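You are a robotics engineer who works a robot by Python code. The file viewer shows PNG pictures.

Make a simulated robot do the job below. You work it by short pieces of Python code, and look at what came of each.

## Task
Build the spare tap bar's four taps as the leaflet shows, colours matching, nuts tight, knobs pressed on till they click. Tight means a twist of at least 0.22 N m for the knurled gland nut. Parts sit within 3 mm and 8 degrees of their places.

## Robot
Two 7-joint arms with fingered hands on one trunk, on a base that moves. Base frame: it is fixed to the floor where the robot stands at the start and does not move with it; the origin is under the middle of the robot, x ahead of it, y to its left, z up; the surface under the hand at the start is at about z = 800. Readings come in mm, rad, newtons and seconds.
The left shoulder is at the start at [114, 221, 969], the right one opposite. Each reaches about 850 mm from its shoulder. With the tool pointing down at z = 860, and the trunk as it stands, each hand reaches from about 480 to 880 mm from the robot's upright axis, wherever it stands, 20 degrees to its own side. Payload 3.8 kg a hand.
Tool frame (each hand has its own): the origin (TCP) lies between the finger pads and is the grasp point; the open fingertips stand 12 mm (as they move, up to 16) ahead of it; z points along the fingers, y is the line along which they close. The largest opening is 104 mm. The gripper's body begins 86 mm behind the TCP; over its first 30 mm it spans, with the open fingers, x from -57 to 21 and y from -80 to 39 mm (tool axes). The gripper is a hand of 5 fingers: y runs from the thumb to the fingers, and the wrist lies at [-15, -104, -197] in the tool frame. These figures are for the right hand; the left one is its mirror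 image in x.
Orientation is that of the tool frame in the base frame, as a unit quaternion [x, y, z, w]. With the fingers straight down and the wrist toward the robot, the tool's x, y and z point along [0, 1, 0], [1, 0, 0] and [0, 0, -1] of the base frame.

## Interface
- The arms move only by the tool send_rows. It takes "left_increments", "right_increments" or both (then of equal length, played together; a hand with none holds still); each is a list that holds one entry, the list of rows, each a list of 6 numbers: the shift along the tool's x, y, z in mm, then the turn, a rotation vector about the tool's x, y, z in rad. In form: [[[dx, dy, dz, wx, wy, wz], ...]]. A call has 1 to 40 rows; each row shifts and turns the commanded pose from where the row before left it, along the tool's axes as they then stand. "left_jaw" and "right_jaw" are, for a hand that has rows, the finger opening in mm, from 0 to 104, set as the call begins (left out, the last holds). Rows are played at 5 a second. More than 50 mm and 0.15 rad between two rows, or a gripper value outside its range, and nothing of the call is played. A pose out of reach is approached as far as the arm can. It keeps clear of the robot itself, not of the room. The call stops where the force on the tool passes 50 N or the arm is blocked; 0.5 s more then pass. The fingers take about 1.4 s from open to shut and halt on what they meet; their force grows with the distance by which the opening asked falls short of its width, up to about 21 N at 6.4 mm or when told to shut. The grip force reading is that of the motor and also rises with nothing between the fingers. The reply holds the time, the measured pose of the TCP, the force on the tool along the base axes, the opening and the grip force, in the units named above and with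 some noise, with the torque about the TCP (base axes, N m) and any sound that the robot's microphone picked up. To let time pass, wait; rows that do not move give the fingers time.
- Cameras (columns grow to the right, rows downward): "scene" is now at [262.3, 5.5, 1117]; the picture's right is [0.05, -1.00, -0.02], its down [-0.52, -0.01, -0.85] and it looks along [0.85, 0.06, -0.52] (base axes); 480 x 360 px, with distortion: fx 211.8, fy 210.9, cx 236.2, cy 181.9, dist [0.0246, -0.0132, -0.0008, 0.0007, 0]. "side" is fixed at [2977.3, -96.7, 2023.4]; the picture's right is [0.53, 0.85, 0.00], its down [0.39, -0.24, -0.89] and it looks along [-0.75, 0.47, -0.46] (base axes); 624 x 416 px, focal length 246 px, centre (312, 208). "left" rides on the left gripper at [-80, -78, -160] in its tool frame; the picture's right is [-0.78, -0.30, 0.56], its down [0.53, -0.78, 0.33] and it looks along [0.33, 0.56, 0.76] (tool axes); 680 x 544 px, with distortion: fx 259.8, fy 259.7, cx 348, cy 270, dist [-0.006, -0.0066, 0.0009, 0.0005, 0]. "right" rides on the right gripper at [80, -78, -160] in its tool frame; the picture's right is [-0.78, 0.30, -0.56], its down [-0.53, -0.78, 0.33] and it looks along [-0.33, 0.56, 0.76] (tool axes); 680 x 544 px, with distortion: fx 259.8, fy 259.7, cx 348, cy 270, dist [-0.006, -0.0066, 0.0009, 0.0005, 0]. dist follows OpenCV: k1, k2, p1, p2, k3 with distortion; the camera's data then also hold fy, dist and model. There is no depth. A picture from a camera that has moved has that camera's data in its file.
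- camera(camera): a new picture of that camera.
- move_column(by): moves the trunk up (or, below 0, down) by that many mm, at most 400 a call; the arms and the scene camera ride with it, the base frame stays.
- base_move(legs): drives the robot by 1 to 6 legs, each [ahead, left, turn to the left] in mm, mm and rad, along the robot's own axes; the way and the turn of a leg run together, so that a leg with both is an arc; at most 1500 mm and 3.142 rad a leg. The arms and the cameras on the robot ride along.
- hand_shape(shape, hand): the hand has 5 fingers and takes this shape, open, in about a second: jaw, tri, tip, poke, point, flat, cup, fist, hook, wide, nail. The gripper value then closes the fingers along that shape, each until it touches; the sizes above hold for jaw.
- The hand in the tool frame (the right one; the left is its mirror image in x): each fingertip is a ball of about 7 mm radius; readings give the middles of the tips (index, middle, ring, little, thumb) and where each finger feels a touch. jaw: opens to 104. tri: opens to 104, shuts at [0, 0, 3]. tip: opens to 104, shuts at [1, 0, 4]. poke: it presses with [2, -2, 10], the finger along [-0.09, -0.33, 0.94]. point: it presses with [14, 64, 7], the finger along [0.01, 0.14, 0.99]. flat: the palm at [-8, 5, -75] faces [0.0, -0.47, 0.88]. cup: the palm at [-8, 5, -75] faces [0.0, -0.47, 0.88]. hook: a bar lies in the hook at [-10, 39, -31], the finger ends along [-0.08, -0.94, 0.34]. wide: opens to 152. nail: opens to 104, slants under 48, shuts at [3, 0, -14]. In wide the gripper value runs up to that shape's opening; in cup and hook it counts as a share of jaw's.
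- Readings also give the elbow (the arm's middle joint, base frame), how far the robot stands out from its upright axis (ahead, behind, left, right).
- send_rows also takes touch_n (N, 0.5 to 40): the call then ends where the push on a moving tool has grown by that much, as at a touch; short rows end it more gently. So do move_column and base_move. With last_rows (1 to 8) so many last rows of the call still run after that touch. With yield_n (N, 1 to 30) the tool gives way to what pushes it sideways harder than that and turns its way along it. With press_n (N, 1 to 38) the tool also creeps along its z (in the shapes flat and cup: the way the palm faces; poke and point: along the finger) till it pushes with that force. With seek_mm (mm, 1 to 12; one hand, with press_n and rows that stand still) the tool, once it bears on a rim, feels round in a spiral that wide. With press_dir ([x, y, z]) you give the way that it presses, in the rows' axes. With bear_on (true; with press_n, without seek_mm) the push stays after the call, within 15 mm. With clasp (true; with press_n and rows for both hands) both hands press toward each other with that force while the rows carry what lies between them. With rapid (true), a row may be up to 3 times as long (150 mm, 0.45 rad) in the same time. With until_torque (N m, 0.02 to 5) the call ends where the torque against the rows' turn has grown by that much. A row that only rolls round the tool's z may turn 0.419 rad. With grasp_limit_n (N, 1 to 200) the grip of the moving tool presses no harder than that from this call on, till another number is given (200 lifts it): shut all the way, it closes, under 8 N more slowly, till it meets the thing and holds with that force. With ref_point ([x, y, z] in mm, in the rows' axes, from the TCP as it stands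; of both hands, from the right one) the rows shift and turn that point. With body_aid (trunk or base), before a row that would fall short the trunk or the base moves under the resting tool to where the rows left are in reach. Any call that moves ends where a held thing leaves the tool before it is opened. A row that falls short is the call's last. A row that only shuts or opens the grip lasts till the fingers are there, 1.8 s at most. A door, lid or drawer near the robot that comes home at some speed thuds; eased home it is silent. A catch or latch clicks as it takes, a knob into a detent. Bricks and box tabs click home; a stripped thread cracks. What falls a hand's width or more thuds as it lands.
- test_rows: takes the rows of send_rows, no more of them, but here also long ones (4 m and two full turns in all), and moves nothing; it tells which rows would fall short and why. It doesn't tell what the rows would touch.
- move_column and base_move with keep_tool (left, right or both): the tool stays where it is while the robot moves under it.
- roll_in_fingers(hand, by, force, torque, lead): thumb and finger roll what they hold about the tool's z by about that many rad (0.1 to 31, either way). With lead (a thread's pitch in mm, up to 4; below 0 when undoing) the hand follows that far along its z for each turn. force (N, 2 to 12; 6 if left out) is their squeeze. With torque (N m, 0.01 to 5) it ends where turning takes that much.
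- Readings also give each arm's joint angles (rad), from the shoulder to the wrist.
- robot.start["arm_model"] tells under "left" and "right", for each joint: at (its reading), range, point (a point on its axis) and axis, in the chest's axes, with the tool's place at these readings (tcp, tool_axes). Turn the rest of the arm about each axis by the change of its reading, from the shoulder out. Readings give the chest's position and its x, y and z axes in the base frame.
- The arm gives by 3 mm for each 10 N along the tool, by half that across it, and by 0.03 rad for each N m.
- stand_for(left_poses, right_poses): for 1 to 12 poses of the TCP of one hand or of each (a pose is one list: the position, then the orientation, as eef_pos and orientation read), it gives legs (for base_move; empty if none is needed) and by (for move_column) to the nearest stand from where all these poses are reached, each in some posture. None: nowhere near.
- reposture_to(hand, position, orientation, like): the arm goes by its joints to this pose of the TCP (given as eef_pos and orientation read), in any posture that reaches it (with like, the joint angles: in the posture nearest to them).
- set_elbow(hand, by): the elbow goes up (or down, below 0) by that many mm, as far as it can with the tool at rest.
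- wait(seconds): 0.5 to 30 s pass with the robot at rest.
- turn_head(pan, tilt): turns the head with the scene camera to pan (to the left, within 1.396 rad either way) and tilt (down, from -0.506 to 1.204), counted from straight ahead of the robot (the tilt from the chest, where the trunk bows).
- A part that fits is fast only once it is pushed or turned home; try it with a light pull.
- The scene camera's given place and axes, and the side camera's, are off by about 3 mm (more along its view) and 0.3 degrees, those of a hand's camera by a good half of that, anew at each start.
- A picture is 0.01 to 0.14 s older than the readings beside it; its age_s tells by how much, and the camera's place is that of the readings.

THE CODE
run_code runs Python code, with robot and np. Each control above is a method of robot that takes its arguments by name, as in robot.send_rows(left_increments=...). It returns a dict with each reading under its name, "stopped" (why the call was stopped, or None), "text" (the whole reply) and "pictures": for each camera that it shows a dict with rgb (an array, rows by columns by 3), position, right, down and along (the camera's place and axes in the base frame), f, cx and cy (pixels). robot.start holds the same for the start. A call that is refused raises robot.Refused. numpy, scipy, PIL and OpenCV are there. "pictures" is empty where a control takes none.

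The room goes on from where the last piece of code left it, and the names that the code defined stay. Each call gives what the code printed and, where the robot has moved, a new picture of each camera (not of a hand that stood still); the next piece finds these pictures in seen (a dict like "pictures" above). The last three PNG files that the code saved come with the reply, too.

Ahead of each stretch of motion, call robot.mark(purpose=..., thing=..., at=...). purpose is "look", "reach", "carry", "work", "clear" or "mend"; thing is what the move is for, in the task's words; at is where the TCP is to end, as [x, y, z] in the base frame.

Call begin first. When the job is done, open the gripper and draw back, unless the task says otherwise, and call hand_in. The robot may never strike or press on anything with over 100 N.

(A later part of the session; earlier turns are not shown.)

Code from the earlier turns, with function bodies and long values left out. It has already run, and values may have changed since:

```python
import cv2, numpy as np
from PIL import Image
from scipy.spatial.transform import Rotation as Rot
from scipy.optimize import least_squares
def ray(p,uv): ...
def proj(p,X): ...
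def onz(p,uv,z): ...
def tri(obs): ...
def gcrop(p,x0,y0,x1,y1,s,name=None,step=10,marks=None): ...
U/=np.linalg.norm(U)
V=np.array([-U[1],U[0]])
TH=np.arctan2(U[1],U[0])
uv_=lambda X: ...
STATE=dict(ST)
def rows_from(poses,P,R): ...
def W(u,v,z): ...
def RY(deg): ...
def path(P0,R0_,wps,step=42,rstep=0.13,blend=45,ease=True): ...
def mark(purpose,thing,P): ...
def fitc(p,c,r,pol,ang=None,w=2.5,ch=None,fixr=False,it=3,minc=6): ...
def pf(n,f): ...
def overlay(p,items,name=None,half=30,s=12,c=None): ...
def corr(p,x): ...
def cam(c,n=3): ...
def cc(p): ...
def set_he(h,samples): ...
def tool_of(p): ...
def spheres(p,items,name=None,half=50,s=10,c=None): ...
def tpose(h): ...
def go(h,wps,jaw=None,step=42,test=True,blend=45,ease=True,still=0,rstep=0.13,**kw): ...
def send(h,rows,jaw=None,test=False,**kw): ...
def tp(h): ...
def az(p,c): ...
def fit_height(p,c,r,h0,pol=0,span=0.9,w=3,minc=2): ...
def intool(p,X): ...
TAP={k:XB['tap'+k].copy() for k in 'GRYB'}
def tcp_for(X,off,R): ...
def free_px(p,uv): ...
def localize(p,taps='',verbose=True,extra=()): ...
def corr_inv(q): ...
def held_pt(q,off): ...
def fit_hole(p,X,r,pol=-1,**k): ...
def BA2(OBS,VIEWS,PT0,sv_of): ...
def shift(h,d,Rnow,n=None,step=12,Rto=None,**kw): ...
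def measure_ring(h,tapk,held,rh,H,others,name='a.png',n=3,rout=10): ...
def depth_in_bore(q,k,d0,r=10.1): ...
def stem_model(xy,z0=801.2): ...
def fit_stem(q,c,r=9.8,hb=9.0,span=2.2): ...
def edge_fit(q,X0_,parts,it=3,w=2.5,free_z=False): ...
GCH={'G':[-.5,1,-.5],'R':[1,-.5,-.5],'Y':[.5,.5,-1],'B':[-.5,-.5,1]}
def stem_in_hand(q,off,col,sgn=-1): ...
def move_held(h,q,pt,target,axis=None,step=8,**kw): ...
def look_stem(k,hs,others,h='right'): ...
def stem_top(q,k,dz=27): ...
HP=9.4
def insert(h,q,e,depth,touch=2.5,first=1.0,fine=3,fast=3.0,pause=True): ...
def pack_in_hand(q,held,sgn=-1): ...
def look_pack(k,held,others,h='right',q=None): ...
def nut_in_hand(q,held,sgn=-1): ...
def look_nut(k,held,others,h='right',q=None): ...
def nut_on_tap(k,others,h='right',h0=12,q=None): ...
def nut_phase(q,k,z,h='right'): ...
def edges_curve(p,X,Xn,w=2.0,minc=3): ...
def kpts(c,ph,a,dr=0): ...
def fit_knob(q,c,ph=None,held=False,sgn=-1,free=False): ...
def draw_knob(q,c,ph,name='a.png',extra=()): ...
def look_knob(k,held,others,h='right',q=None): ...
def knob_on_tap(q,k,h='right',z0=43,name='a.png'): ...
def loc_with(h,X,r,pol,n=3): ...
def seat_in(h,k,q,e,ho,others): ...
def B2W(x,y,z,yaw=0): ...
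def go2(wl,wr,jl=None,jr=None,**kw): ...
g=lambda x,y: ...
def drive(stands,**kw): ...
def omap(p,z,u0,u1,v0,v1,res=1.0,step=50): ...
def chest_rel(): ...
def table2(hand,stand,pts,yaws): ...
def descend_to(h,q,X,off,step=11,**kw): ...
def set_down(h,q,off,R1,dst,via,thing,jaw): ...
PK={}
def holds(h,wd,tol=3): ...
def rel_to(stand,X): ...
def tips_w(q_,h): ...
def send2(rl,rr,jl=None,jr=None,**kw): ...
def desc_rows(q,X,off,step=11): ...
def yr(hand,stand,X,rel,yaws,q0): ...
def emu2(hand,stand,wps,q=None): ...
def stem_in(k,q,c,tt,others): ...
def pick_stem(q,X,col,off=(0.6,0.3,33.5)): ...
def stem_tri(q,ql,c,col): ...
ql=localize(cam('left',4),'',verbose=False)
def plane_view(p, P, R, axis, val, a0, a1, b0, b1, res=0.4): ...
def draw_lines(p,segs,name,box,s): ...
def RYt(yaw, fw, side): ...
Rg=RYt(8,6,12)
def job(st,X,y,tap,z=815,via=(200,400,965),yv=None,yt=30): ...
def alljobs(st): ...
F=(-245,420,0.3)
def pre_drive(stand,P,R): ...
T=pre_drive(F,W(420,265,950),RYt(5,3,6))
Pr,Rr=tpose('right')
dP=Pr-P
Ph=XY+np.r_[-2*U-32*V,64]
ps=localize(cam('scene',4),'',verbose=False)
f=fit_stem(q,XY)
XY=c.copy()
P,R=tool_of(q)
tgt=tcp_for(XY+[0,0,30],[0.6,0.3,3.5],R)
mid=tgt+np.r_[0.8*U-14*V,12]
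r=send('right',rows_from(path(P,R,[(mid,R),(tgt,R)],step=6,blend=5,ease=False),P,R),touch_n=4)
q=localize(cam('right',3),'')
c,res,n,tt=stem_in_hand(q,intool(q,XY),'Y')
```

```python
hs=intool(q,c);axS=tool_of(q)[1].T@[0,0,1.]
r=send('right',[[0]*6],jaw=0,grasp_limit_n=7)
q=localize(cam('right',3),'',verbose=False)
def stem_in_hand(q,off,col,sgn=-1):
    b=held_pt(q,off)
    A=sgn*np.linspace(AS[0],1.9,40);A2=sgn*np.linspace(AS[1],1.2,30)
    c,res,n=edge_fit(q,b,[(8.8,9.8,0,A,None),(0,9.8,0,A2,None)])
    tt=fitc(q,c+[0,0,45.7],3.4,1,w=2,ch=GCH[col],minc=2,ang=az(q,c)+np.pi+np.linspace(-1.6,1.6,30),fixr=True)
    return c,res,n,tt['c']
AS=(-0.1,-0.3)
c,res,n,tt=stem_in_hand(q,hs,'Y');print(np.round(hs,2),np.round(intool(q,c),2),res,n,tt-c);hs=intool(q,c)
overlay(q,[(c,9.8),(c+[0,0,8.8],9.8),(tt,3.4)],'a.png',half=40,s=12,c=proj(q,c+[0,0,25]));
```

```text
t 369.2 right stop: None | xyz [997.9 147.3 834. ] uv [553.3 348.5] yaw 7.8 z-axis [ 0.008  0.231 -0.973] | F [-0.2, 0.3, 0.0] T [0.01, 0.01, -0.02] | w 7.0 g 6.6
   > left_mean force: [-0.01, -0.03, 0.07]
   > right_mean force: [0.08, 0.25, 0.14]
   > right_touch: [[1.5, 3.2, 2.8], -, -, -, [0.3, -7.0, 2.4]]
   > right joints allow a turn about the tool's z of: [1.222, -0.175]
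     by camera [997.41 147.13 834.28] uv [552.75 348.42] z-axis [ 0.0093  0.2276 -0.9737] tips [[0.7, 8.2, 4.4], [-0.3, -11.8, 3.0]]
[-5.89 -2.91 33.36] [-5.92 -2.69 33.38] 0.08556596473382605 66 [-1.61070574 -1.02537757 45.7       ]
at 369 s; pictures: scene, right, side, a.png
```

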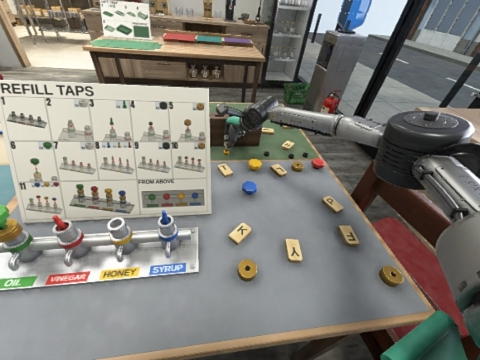

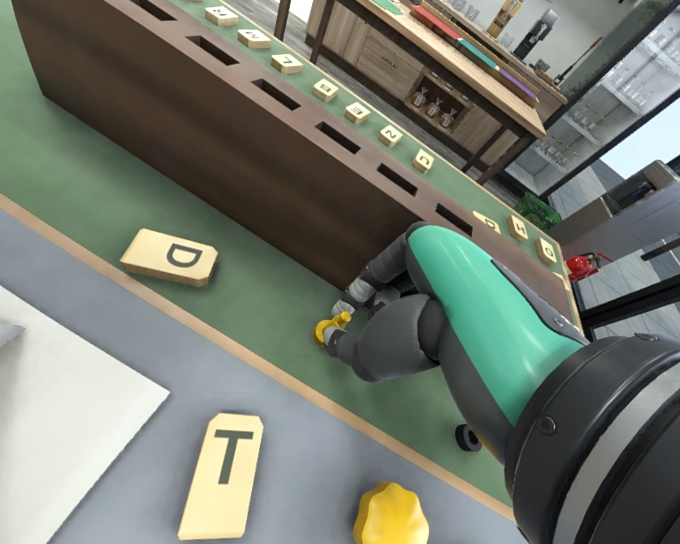

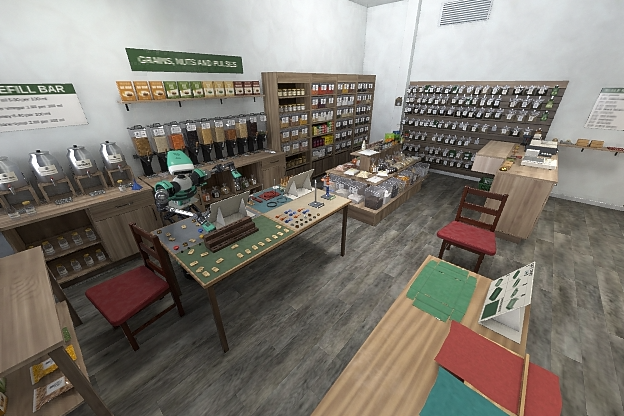

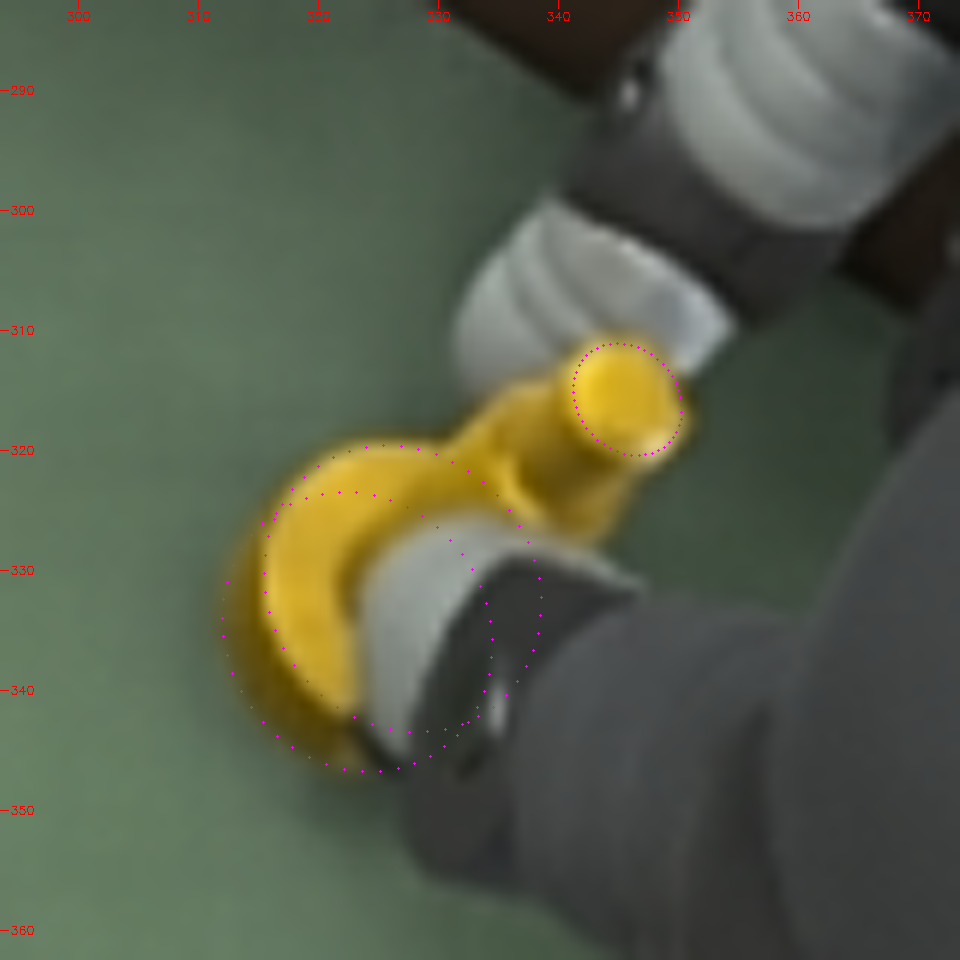

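```python
P,R=tool_of(q);axS=R.T@(tt-c)/np.linalg.norm(tt-c);print(axS)
def upright(R,ax):
    a=R@ax;return Rot.from_rotvec(np.cross(a,[0,0,1.])).as_matrix()@R
Rt_=upright(RYt(28,4,12),axS);dP=tpose('right')[0]-P
Pg=tcp_for(TAP['Y']+[0,0,12],hs,Rt_);mark('carry','yellow stem',Pg)
P0,R0=tpose('right')
r=go('right',[(P0+np.r_[-5*U-12*V,32],R0),(W(500,290,920),R0),(W(280,315,980),RYt(10,5,12)),(W(200,460,990),RYt(20,4,12)),(Pg+[0,0,38],Rt_),(Pg,Rt_)])
q,c,tt=look_stem('Y',hs,'')
ql=localize(cam('left',4),'',verbose=False)
X=stem_tri(q,ql,c,'Y')
overlay(ql,[(X,9.8),(X+[0,0,8.8],9.8),(tt+X-c,3.4),(TAP['Y'],10.3,(0,255,0))],'b.png',half=30,s=14,c=proj(ql,c+[0,0,15]));
```

```text
[ 0.20141081  0.06334339 -0.97745655]
t 373.6 right stop: None | xyz [587.3 289.9 934. ] uv [199.9 601.5] yaw 28.0 z-axis [-0.099  0.192 -0.976] | F [-0.2, 0.2, 0.4] T [0.02, 0.01, 0.01] | w 6.9 g 6.7
   > right_touch: [[0.6, 3.4, 2.3], -, -, -, [1.0, -6.7, 3.7]]
   > right joints allow a turn about the tool's z of: [5.236, -0.873]
     by camera [586.26 290.23 934.34] uv [198.97 602.13] z-axis [-0.1003  0.1939 -0.9759] tips [[0.7, 8.2, 4.4], [-0.3, -11.8, 3.0]]
  in tool [-5.9  -2.29 33.41] res 0.16 62 | foot - mouth [-1.14  1.72 12.  ] lean [ 0.2  -0.47 45.7 ]
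  two views: foot moves by [-0.73 -0.25  1.31] res 0.13 [[-0.1, 0.1], [-0.1, -0.1]]
at 374 s; pictures: scene, right, side, a.png, b.png
```

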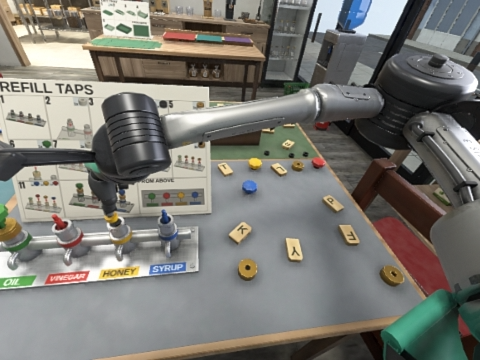

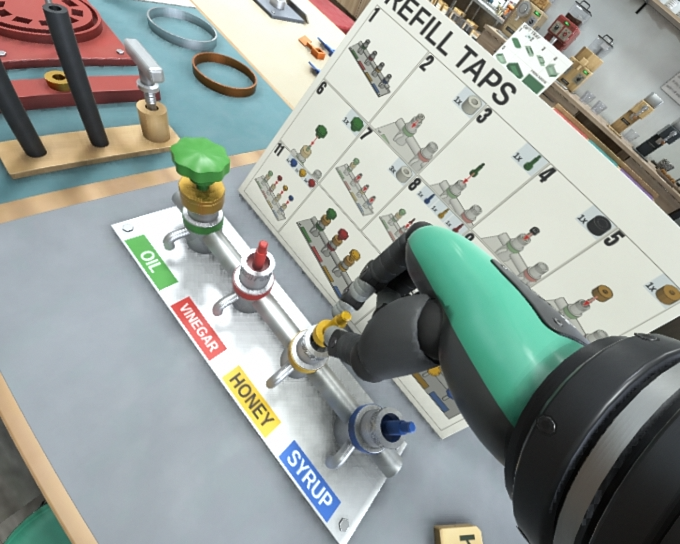

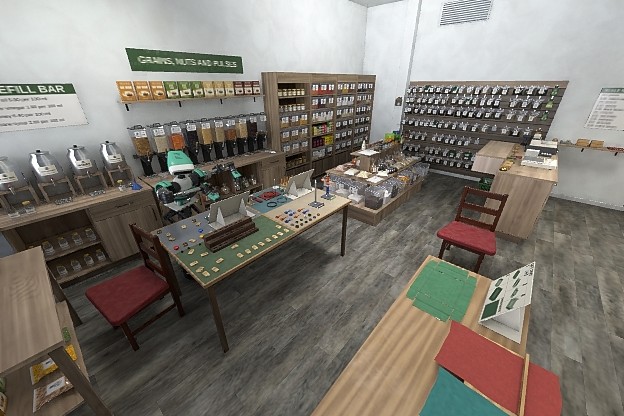

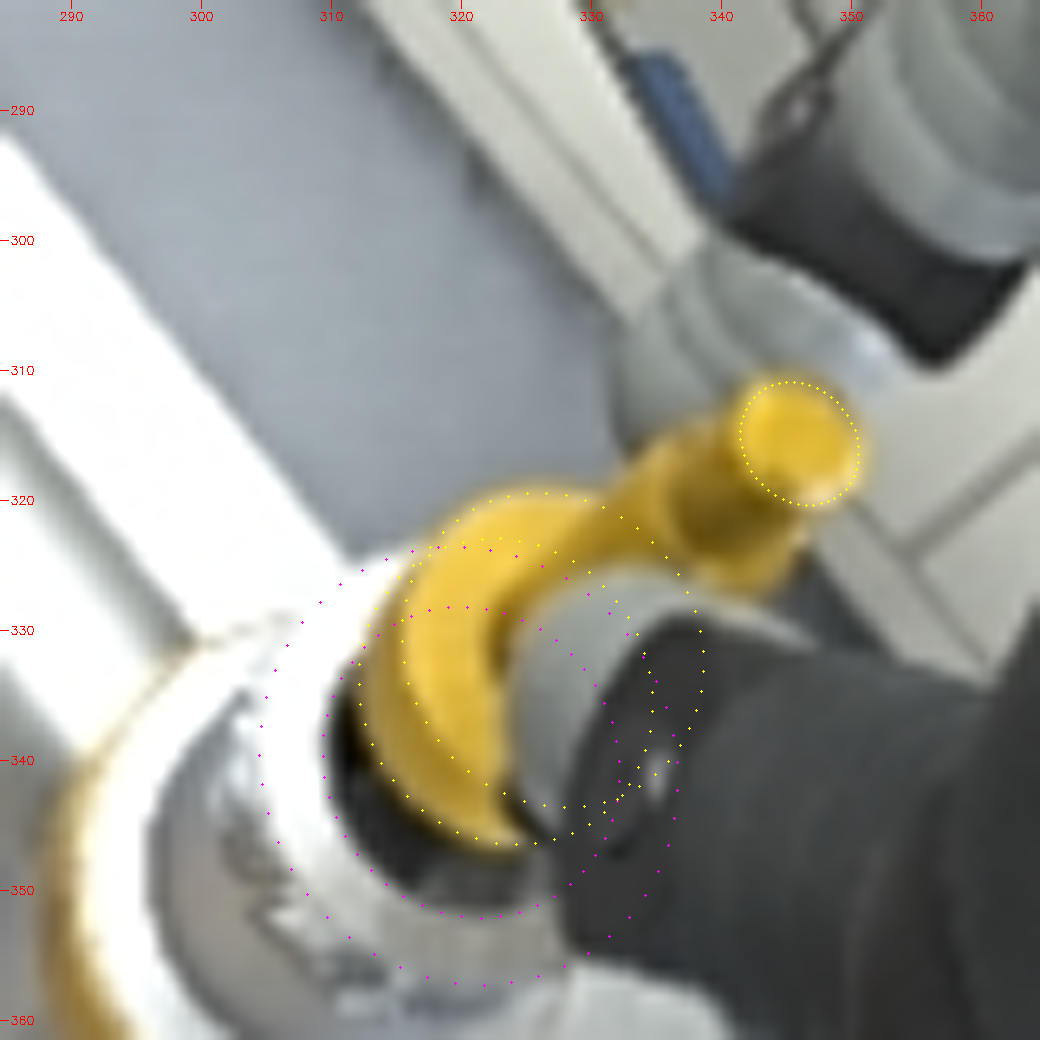

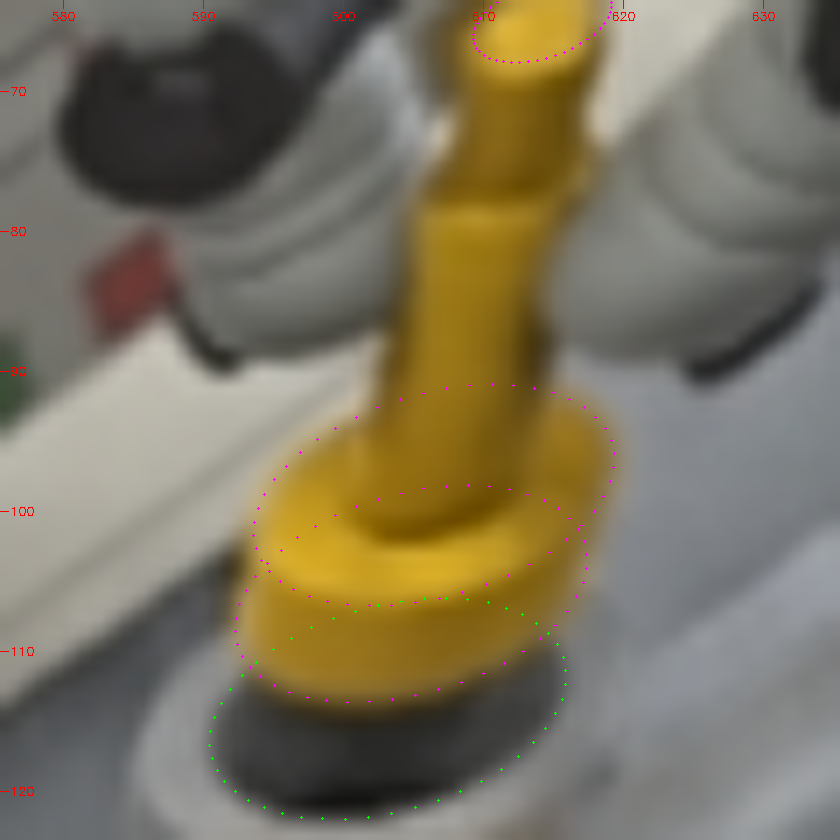

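```python
hs=intool(q,(X+c)/2);q,c,tt=look_stem('Y',hs,'')
q,c,tt,r=stem_in('Y',q,c,tt,'')
```

```text
in tool [-5.62 -2.51 32.78] res 0.16 62 | foot - mouth [-1.42  1.64 12.66] lean [ 0.08 -0.52 45.7 ]
t 375.1 right stop: None | xyz [587.6 287.5 923.4] uv [199.5 599.1] yaw 27.9 z-axis [-0.098  0.179 -0.979] | F [0.6, -0.5, 0.3] T [-0.01, 0.02, -0.01] | w 7.2 g 6.7
   > right_touch: [[1.4, 2.3, 3.0], -, -, -, [0.5, -6.6, 2.6]]
   > right joints allow a turn about the tool's z of: [5.236, -0.873]
     by camera [587.24 285.99 923.72] uv [198.71 597.78] z-axis [-0.0964  0.178  -0.9793] tips [[0.7, 8.2, 4.4], [-0.3, -11.8, 3.0]]
  in tool [-5.43 -2.32 32.83] res 0.11 51 | foot - mouth [-0.02 -0.72  1.83] lean [-0.    0.29 45.7 ]
t 378.3 right stop: stopped in row 12 (right hand): the force on the tool changed by as much as was asked; the commanded pose now lies on the row's line, as far along as the tool got | xyz [589.1 289.4 903.3] uv [201.5 600.5] yaw 27.9 z-axis [-0.097  0.181 -0.979] | F [0.0, 0.7, 1.8] T [0.03, 0.02, 0.02] | w 7.3 g 6.6
   > right_touch: [[0.4, 2.7, 2.7], -, -, -, [1.6, -6.3, 3.3]]
   > right joints allow a turn about the tool's z of: [5.236, -0.873]
   > stopped in row 12 (right hand): the force on the tool changed by as much as was asked; the commanded pose now lies on the row's line, as far along as the tool got
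     by camera [589.22 289.81 902.98] uv [201.69 600.9 ] z-axis [-0.0965  0.1777 -0.9793] tips [[0.7, 8.2, 4.4], [1.2, -11.8, 1.7]]
  foot by the hand, below the mouth 18.4
at 378 s; pictures: scene, right, side, a.png, b.png
```

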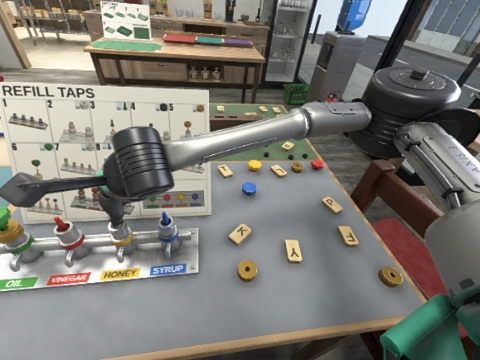

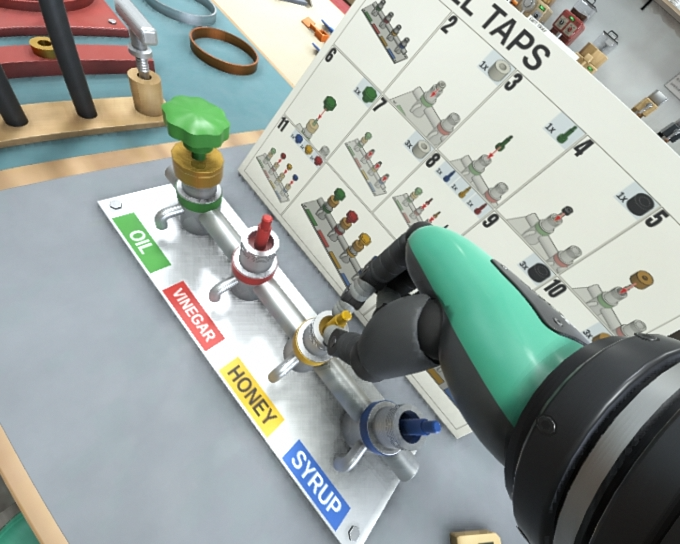

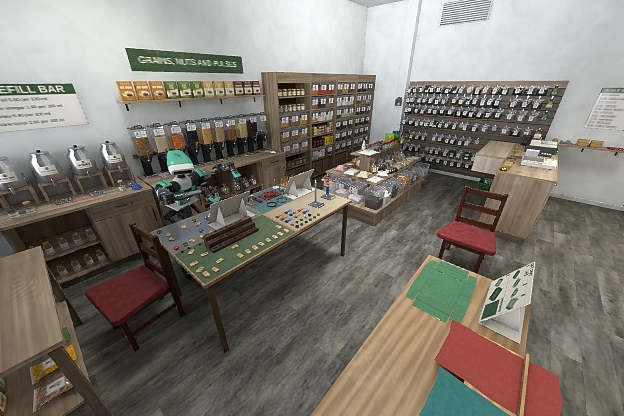

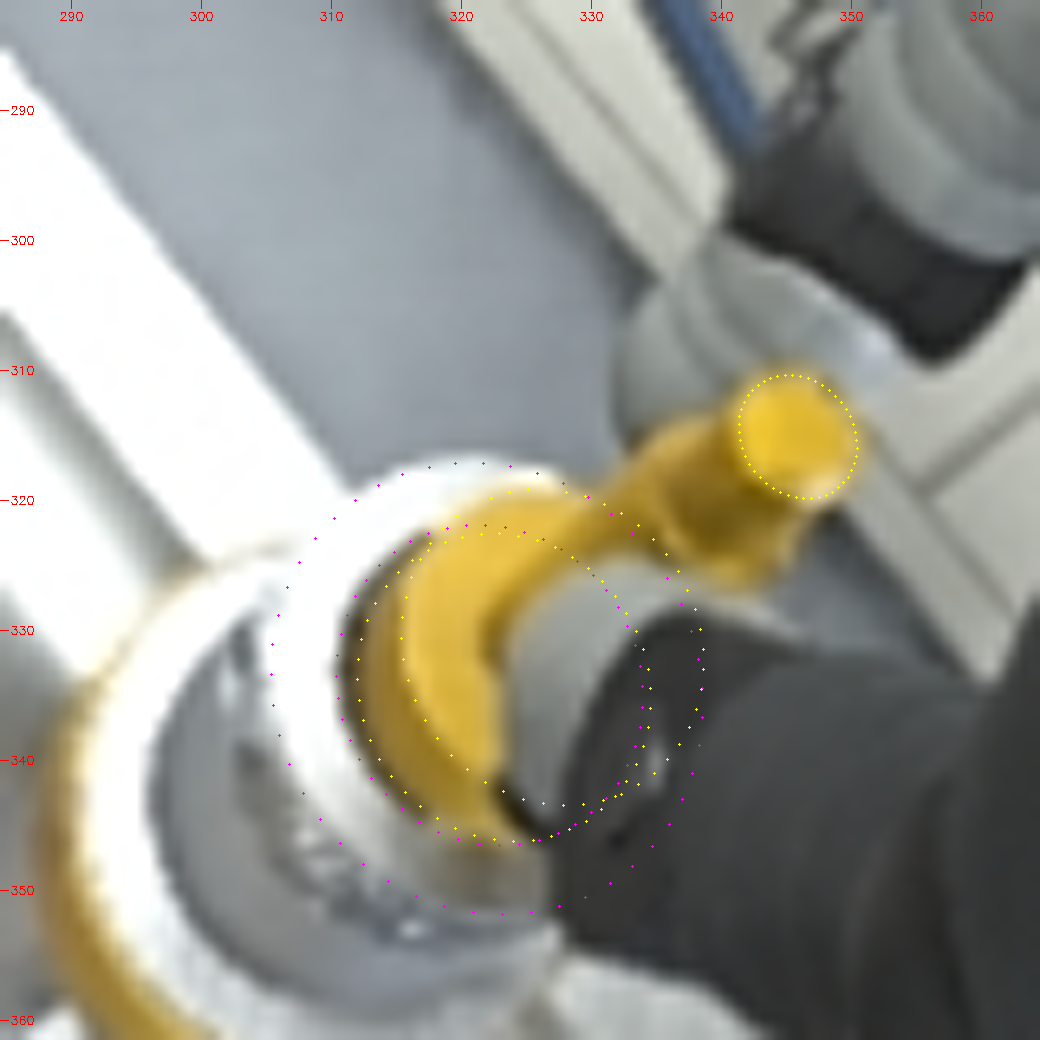

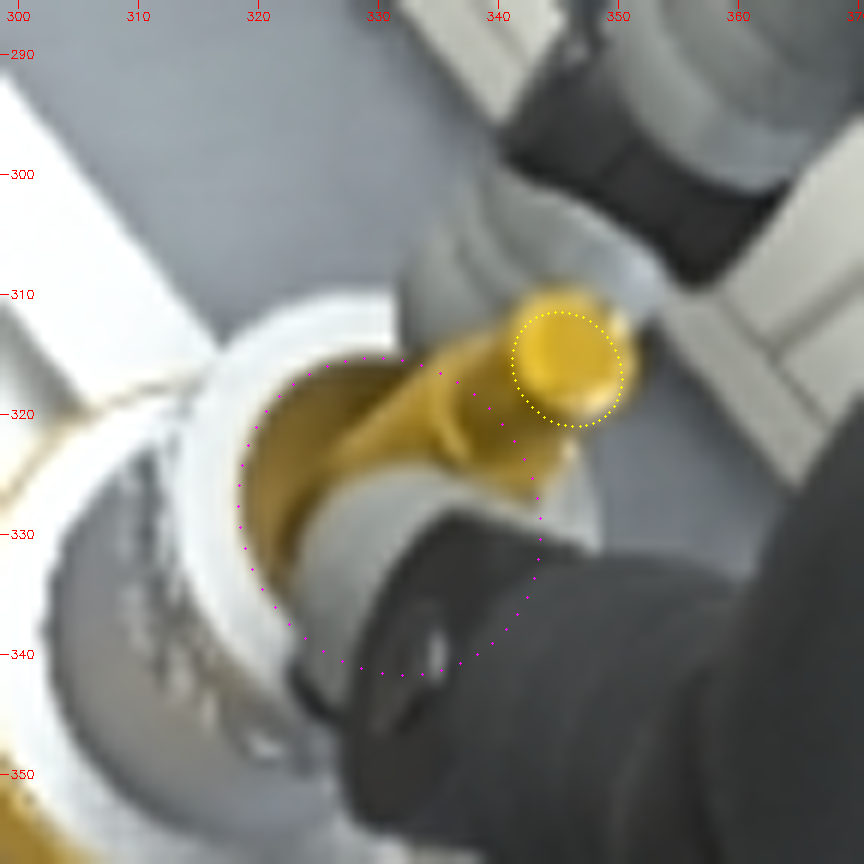

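```python
mark('clear','yellow stem',tpose('right')[0])
r=send('right',[[0]*6],jaw=32)
q=localize(cam('right',3),'',verbose=False);ql=localize(cam('left',3),'',verbose=False)
for k in 'RYB':
    t=stem_top(q,k,27.5);print(k,'tip off the axis',np.round(t-TAP[k],2))
P,R=tool_of(q);Rk=RY(-25);X=PK['B']
mark('reach','black packing ring',X+[0,0,3])
r=go('right',[(P+[0,0,55],R),(W(205,450,975),RY(18)),(W(330,290,940),RY(0)),(X+np.r_[-8*U,70],Rk),(X+[0,0,33],Rk)])
q=localize(cam('right',3),'');f=fitc(q,X,5.2,-1,w=4);pf('ring',f);print(uv_(f['c']),intool(q,f['c']))
overlay(q,[(f['c'],9.75,(0,255,0))],'a.png',half=40,s=10);
```

```text
t 380.0 right stop: None | xyz [588.5 288.4 902.3] uv [200.6 599.7] yaw 27.9 z-axis [-0.098  0.179 -0.979] | F [0.0, -0.2, 0.5] T [-0.01, -0.02, 0.03] | w 32.7 g 0.0
   > left_mean force: [-0.01, -0.21, 0.03]
   > right_mean force: [0.2, 0.04, 0.28]
   > right joints allow a turn about the tool's z of: [5.236, -0.873]
     by camera [589.7  288.34 902.56] uv [201.74 599.35] z-axis [-0.0965  0.1779 -0.9793] tips [[-0.4, 22.2, 3.4], [0.2, -23.6, 3.0]]
R tip off the axis [ 0.78  1.   27.5 ]
Y tip off the axis [ 0.93 -0.11 27.5 ]
B tip off the axis [ 0.46 -0.48 27.5 ]
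t 384.1 right stop: None | xyz [1026.7    7.3  843.8] uv [541.2 206. ] yaw -24.9 z-axis [-0.004  0.002 -1.   ] | F [-0.4, 0.7, -0.5] T [0.01, -0.01, 0.0] | w 32.7 g 0.0
   > right joints allow a turn about the tool's z of: [0.873, -0.698]
     by camera [1025.34    7.58  842.94] uv [540.   206.68] z-axis [-0.0017  0.0029 -1.    ] tips [[-0.4, 22.2, 3.4], [0.2, -23.6, 3.0]]
  located with 6 points, med px 0.05 tool shift [0.59 0.97 0.28] z-axis [-0.0023  0.0025 -1.    ]
ring [1027.14    7.05  810.2 ] r 5.15 res 0.08 n 72
[541.58415066 205.6669076 ] [-1.37079753  1.50791362 33.02127967]
at 384 s; pictures: scene, right, side, a.png
```

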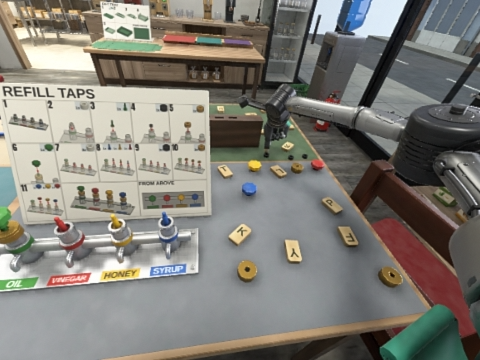

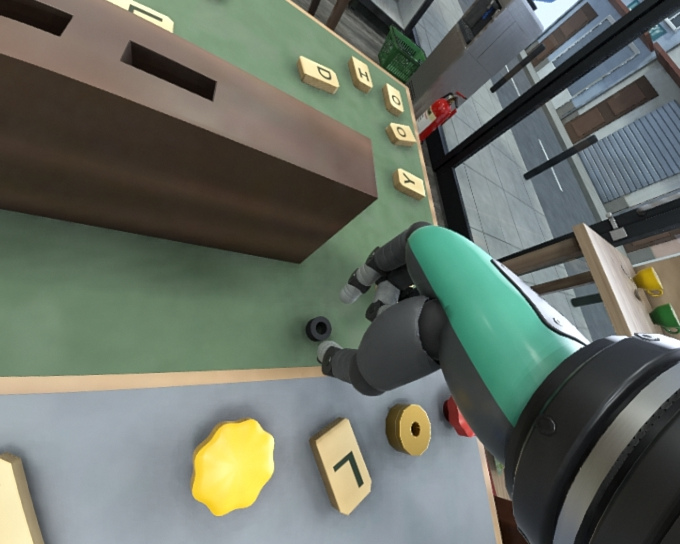

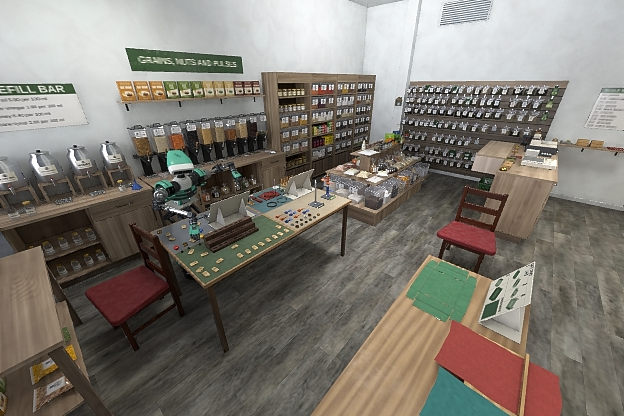

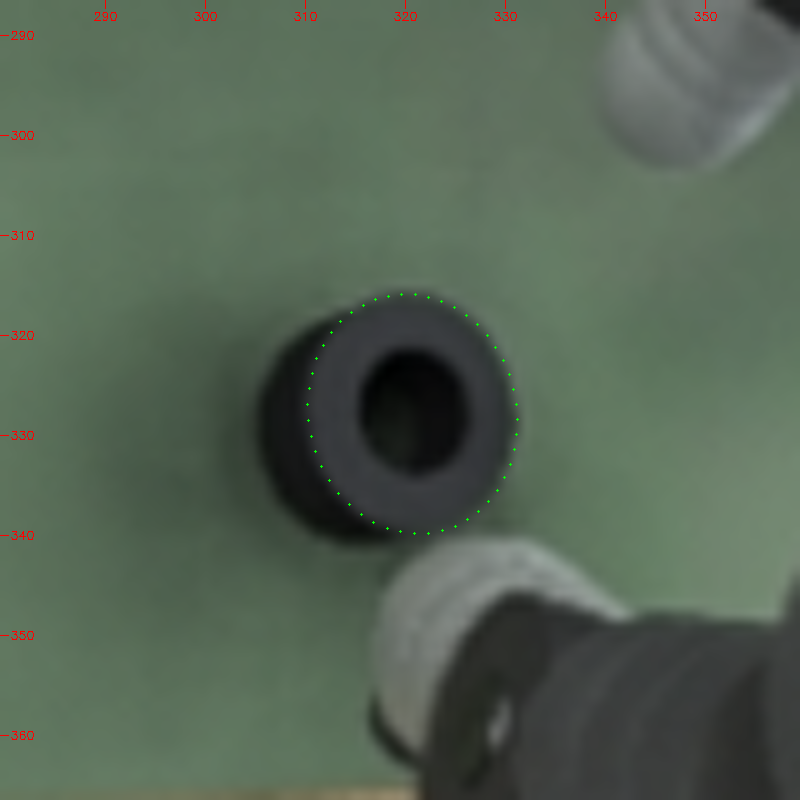

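```python
def pick_pack(q,X):
    r=descend_to('right',q,X,[0.3,0.4,3.1])
    q=localize(cam('right',3),'',verbose=False);f=fitc(q,X,5.2,-1,w=3);o=intool(q,f['c']);print('  ring in tool',np.round(o,2))
    if abs(o[0]-0.3)>1.0 or abs(o[2]-3.1)>1.0 or abs(o[1])>2.5:
        send('right',[list(o-[0.3,0.4,3.1])+[0,0,0]])
        q=localize(cam('right',3),'',verbose=False);f=fitc(q,X,5.2,-1,w=3);o=intool(q,f['c']);print('  ring in tool',np.round(o,2))
    r=send('right',[[0]*6],jaw=0,grasp_limit_n=6)
    q=localize(cam('right',3),'',verbose=False);c,res,n=pack_in_hand(q,o);o=intool(q,c);print('  held',np.round(o,2),res,n)
    overlay(q,[(c,9.75,(0,255,0)),(c-[0,0,HP],9.75,(0,255,0))],'a.png',half=36,s=12)
    return q,o
q,o=pick_pack(q,f['c'])
```

```text
t 385.1 right stop: None | xyz [1027.8    7.2  813.8] uv [542.3 205.6] yaw -24.8 z-axis [-0.003  0.    -1.   ] | F [0.2, -0.1, 0.0] T [-0.02, 0.02, 0.01] | w 32.7 g 0.1
   > right joints allow a turn about the tool's z of: [0.873, -0.698]
     by camera [1026.7     7.27  814.38] uv [541.22 206.  ] z-axis [-0.0021  0.     -1.    ] tips [[-0.4, 22.2, 3.4], [0.2, -23.6, 3.0]]
  ring in tool [-1.13  0.44  3.27]
t 385.6 right stop: None | xyz [1027.6    4.2  813.7] uv [541.2 202.8] yaw -24.9 z-axis [-0.003  0.    -1.   ] | F [0.3, -0.2, 0.8] T [0.04, 0.02, -0.01] | w 32.7 g 0.1
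   > right joints allow a turn about the tool's z of: [0.873, -0.698]
     by camera [1026.57    5.48  813.59] uv [540.59 204.32] z-axis [-0.0013  0.0016 -1.    ] tips [[-0.4, 22.2, 3.4], [0.2, -23.6, 3.0]]
  ring in tool [ 1.23 -0.23  3.11]
t 387.1 right stop: None | xyz [1027.4    4.5  813.8] uv [541.1 203.1] yaw -24.9 z-axis [-0.003  0.    -1.   ] | F [-0.2, 0.4, -0.6] T [0.02, 0.0, -0.02] | w 15.0 g 6.0
   > left_mean force: [0.31, -0.13, 0.27]
   > right_mean force: [-0.2, -0.05, 0.25]
   > right_touch: [[0.7, 8.1, 3.2], -, -, -, [1.3, -11.0, 3.4]]
   > right joints allow a turn about the tool's z of: [0.873, -0.698]
     by camera [1026.38    5.8   813.68] uv [540.49 204.68] z-axis [-0.0013  0.0017 -1.    ] tips [[1.3, 11.8, 4.1], [-0.4, -17.1, 2.8]]
  held [ 1.44 -1.01  3.11] 0.0776721218713412 51
at 387 s; pictures: scene, right, side, a.png
```

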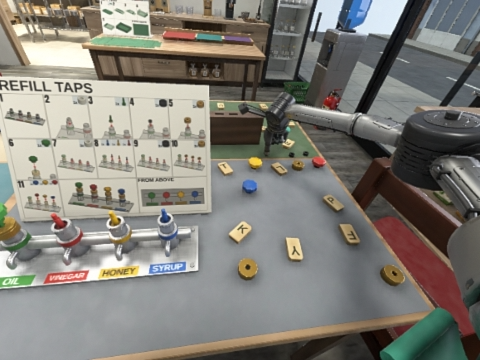

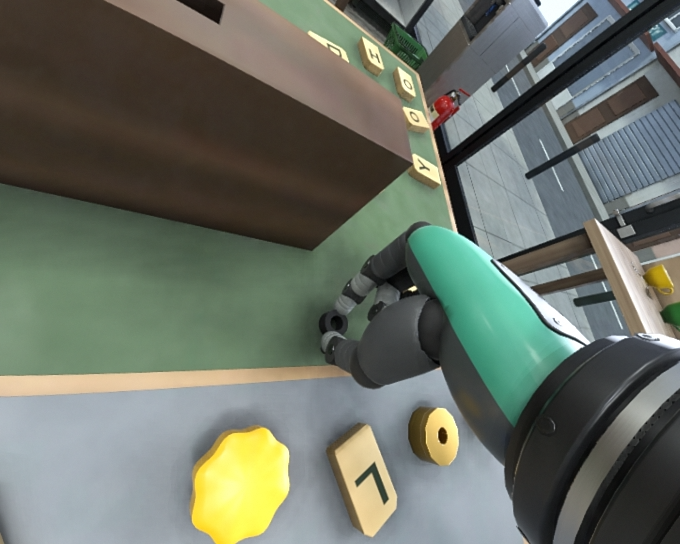

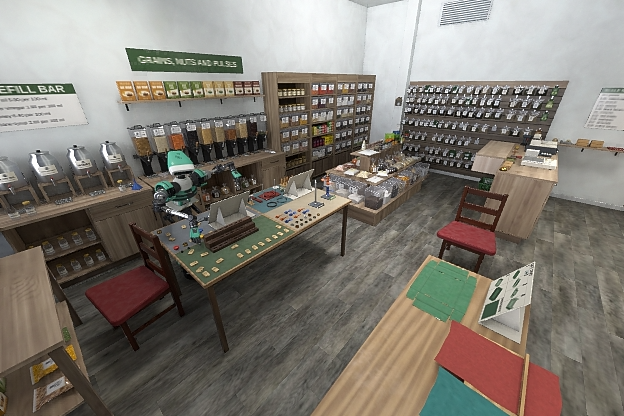

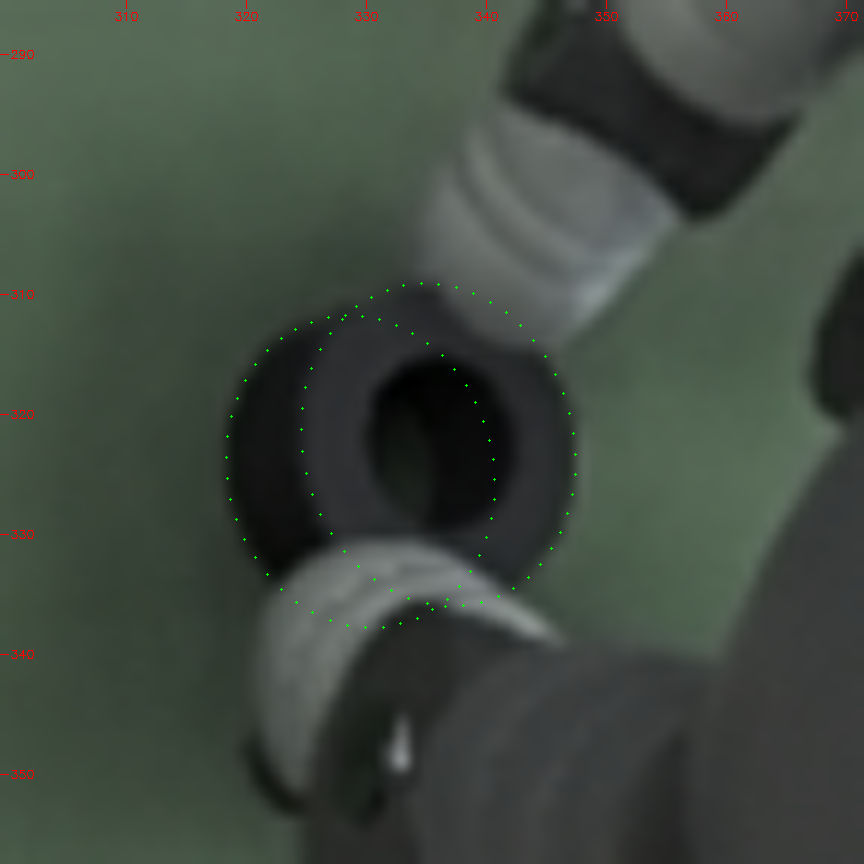

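```python
def carry_pack(q,o,k,Rt):
    P,R=tpose('right');Pg=tcp_for(TAP[k]+[0,0,34+HP],o,Rt);mark('carry','black packing ring',Pg)
    v=uv_(TAP[k])[1]
    w=[(P+np.r_[-8*U,60],R),(W(320,290,935),RY(0)),(W(205,430,968),RY(18))]
    if v>560:w.append((W(199,v-40,968),Rt))
    w+=[(Pg+[0,0,22],Rt),(Pg,Rt)]
    go('right',w)
    q,e,ho=look_pack(k,o,'')
    ql=localize(cam('left',4),'',verbose=False);c=held_pt(q,ho)
    try:
        cl,res,n=edge_fit(ql,c,[(0,9.75,0,np.pi+np.linspace(-0.8,0.8,20),None),(-HP,9.75,0,np.linspace(-0.9,0.9,24),None)],w=2)
        X,rs=tri([(q,proj(q,c)),(ql,proj(ql,cl))]);print('  two views: ring moves by',np.round(X-c,2),'res %.2f'%res,np.round(rs,2).tolist())
    except Exception as ex: print(ex);X=c
    overlay(ql,[(c,9.75),(c-[0,0,HP],9.75),(c,5.2),(TAP[k]+[0,0,27.5],3.4,(255,255,0)),(TAP[k],10.3,(0,255,0))],'b.png',half=30,s=14,c=proj(ql,c-[0,0,15]))
    return q,e,ho,X
q,e,ho,X=carry_pack(q,o,'R',RY(30))
```

```text
t 391.8 right stop: None | xyz [564.9 376.9 931. ] uv [203.  691.3] yaw 29.9 z-axis [-0.001 -0.002 -1.   ] | F [-0.1, 0.3, 0.2] T [0.0, -0.01, 0.02] | w 10.6 g 5.8
   > right_touch: [[1.2, 9.2, 4.4], -, -, -, [0.8, -11.1, 5.5]]
   > right joints allow a turn about the tool's z of: [1.396, -0.873]
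     by camera [565.06 375.56 931.97] uv [202.81 689.97] z-axis [ 5.e-04 -4.e-03 -1.e+00] tips [[0.3, 12.0, 5.2], [0.9, -15.6, 3.2]]
  in tool [ 2.42 -1.49  3.11] res 0.13 48 | underside - mouth [ 0.9   2.11 31.43]
  two views: ring moves by [ 2.16 -0.02 -3.29] res 0.23 [[0.0, -0.0], [0.0, 0.0]]
at 392 s; pictures: scene, right, side, a.png, b.png
```

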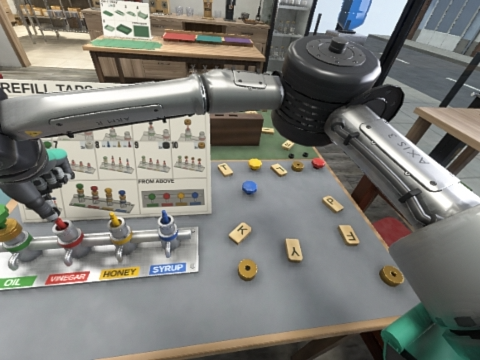

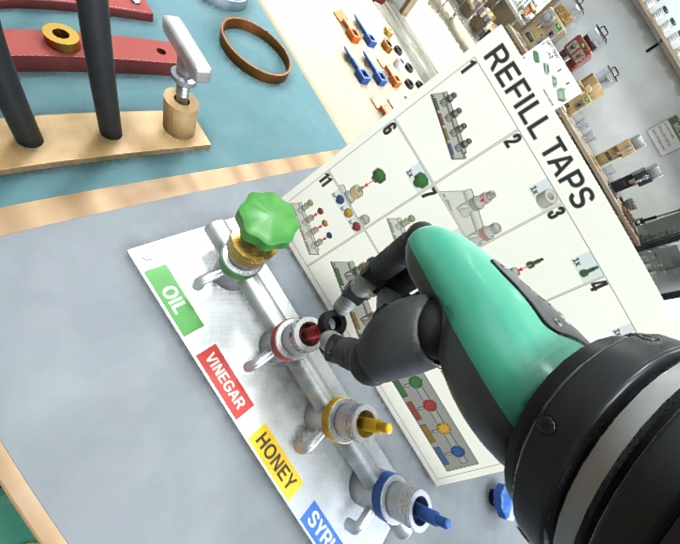

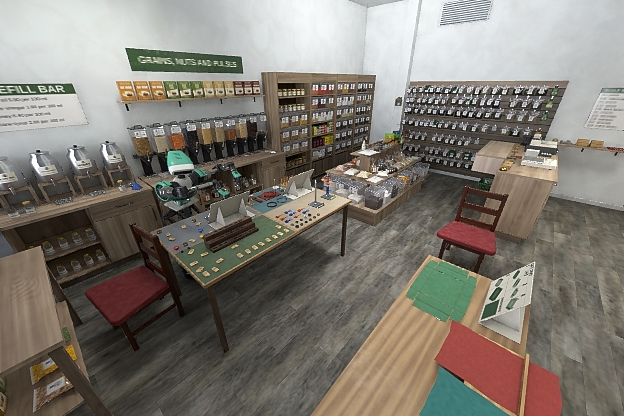

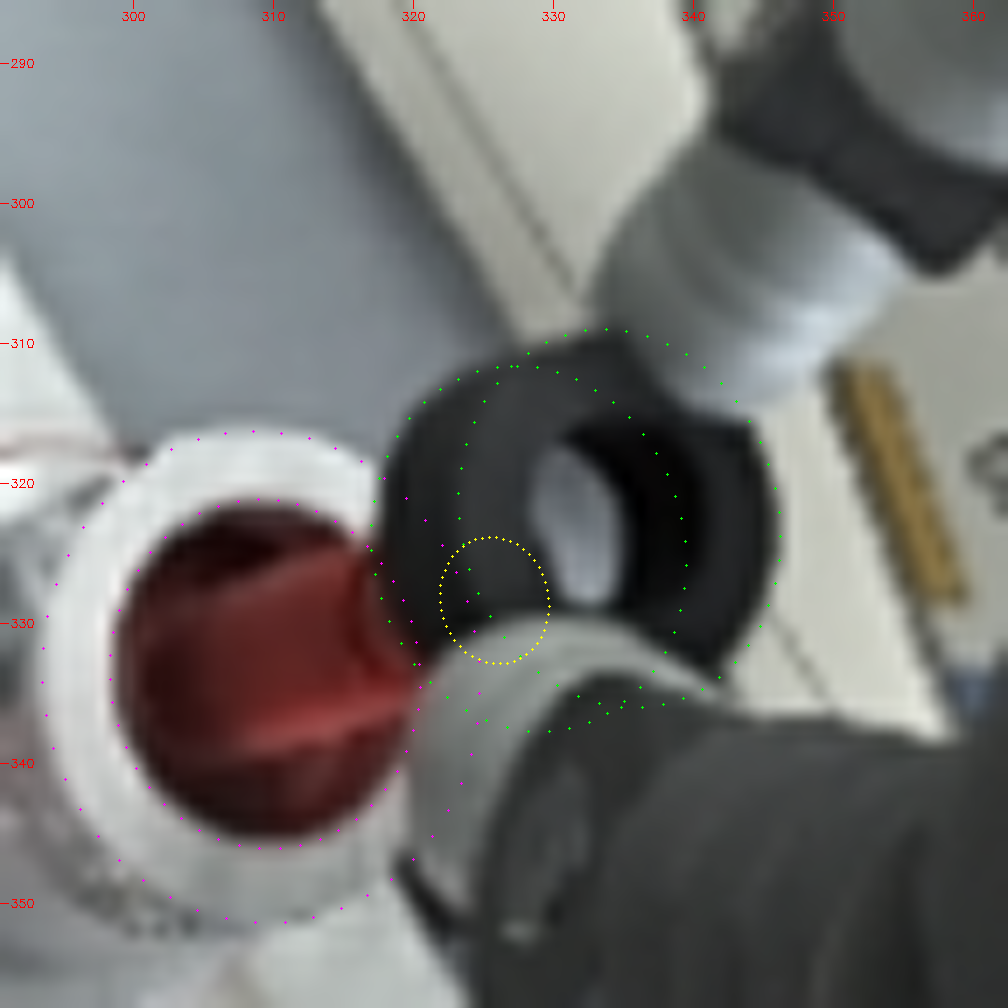

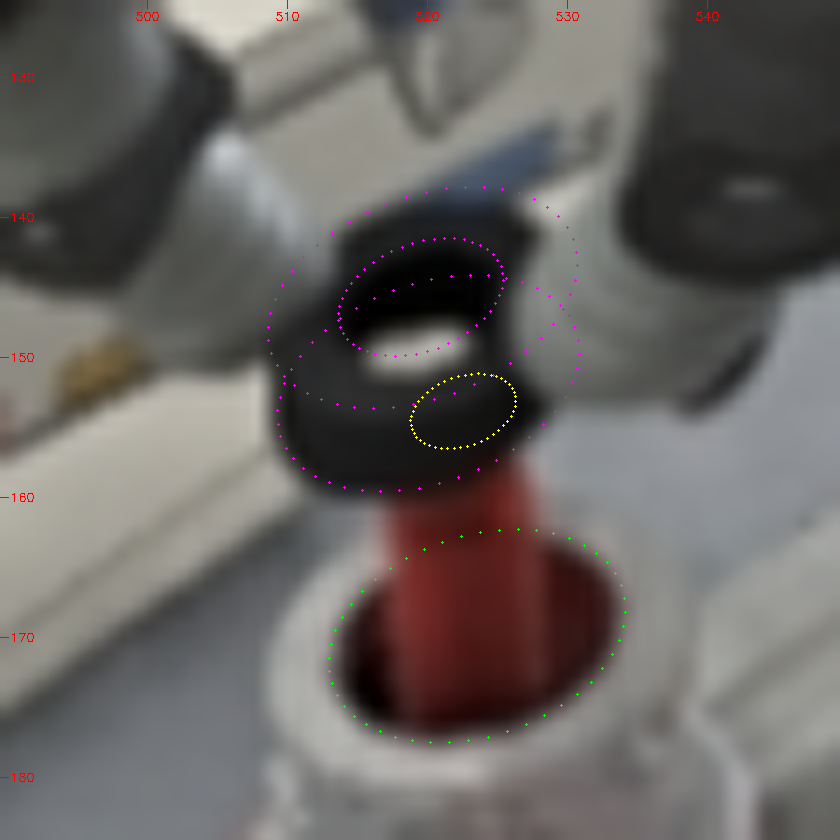

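```python
from scipy.ndimage import map_coordinates
def lum(p):
    if 'L' not in p: p['L']=p['rgb'].astype(float)@[0.3,0.59,0.11]
    return p['L']
def frame_of(ax):
    ax=ax/np.linalg.norm(ax);e1=np.cross([0,1.,0],ax);e1/=np.linalg.norm(e1);return e1,np.cross(ax,e1),ax
def cpts(x,dz,r,a):
    e1,e2,ax=frame_of(np.array([x[3],x[4],1.]));return x[:3]+dz*ax+r*(np.outer(np.cos(a),e1)+np.outer(np.sin(a),e2))
def find_edge(p,u0,nrm,pol,w,minc):
    ts=np.arange(-w-0.5,w+0.51,0.125);P_=u0[:,None,:]+ts[None,:,None]*nrm[:,None,:]
    v=map_coordinates(lum(p),[P_[...,1],P_[...,0]],order=3,mode='nearest');g=(v[:,8:]-v[:,:-8]);g=g*pol if pol else np.abs(g)
    i=g.argmax(1);ok=(g.max(1)>minc)&(i>0)&(i<g.shape[1]-1);return u0+ts[4:-4][i][:,None]*nrm,ok
def pose_fit(views,x0,prior=None,it=4,minc=8,ret=False):
    """views: (picture, [(dz,r,pol,angles about the camera azimuth)]); x=(top centre, lean x, lean y). pol>0: brighter outward"""
    x=np.array(x0,float)
    for k in range(it):
        obs=[]
        for p,parts in views:
            for dz,r,pol,a in parts:
                a=az(p,x[:3])+np.array(a);u0=proj(p,cpts(x,dz,r,a));t=proj(p,cpts(x,dz,r,a+0.02))-u0;n_=np.c_[t[:,1],-t[:,0]];n_/=np.linalg.norm(n_,axis=1)[:,None]
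                n_*=np.sign(((proj(p,cpts(x,dz,r+0.3,a))-u0)*n_).sum(1))[:,None]
                E,ok=find_edge(p,u0,n_,pol,2.5 if k==0 else 1.3,minc);obs.append((p,dz,r,a[ok],E[ok],n_[ok]))
        def fn(x_):
            r_=[((proj(p,cpts(x_,dz,r,a))-E)*n_).sum(1) for p,dz,r,a,E,n_ in obs if len(a)]
            if prior is not None:r_.append(prior(x_))
            return np.concatenate(r_)
        sol=least_squares(fn,x,loss='cauchy',f_scale=0.25);x=sol.x
    return x,np.median(np.abs(sol.fun)),len(sol.fun)
def draw_pose(p,x,parts,half=22,s=16):
    c=proj(p,x[:3]);x0=int(c[0])-half;y0=int(c[1])-half+4;im=gcrop(p,x0,y0,x0+2*half,y0+2*half,s)
    for dz,r in parts:
        for m in proj(p,cpts(x,dz,r,np.linspace(0,2*np.pi,60))):cv2.circle(im,(int(round((m[0]-x0+.5)*s)),int(round((m[1]-y0+.5)*s))),1,(0,255,0) if dz==0 else (255,0,255),-1)
    return im
ls=np.linspace
def pack_pose(q,ql,c,lean=(0,0)):
    vr=[(0,9.75,1,-np.r_[ls(1.3,1.55,4),ls(2.9,4.2,18)]),(-HP,9.75,1,-ls(0.2,1.3,18)),(0,5.2,-1,-ls(-0.6,0.7,12)),(-HP,5.2,-1,np.pi+ls(-0.7,0.7,12))]
    vl=[(0,9.75,1,np.pi+ls(-0.7,0.5,12)),(-HP,9.75,1,np.r_[ls(-1.3,-0.2,14),ls(0.9,1.2,3)]),(0,5.2,-1,ls(-0.5,0.5,8)),(-HP,5.2,-1,np.pi+ls(-0.5,0.5,8))]
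    x,res,n=pose_fit([(q,vr),(ql,vl)],np.r_[c,lean]);R=tool_of(q)[1];ax=frame_of(np.r_[x[3:],1])[2]
    print('  ring top in tool',np.round(intool(q,x[:3]),2),'lean deg',np.round(np.degrees(x[3:]),1),'axis in tool',np.round(R.T@ax,3),'res %.2f'%res,n)
    pa=[(0,9.75),(0,5.2),(-HP,9.75),(-HP,5.2)];Image.fromarray(np.hstack([draw_pose(q,x,pa),draw_pose(ql,x,pa)])).save('c.png')
    return x,ax
ql=localize(cam('left',6),'',verbose=False);q=localize(cam('right',6),'',verbose=False)
x,ax=pack_pose(q,ql,(held_pt(q,ho)+X)/2)
x,ax=pack_pose(q,ql,x[:3],x[3:]);print('underside - mouth',x[:3]-HP*ax-TAP['R'])
```

```text
  ring top in tool [ 1.4  -0.36  5.87] lean deg [-3.9 -1.4] axis in tool [ 0.03  -0.069 -0.997] res 0.08 108
  ring top in tool [ 1.42 -0.38  5.81] lean deg [-3.9 -1.4] axis in tool [ 0.03  -0.068 -0.997] res 0.08 108
underside - mouth [ 3.02052248  2.43847971 28.74940631]
at 392 s; pictures: c.png
```

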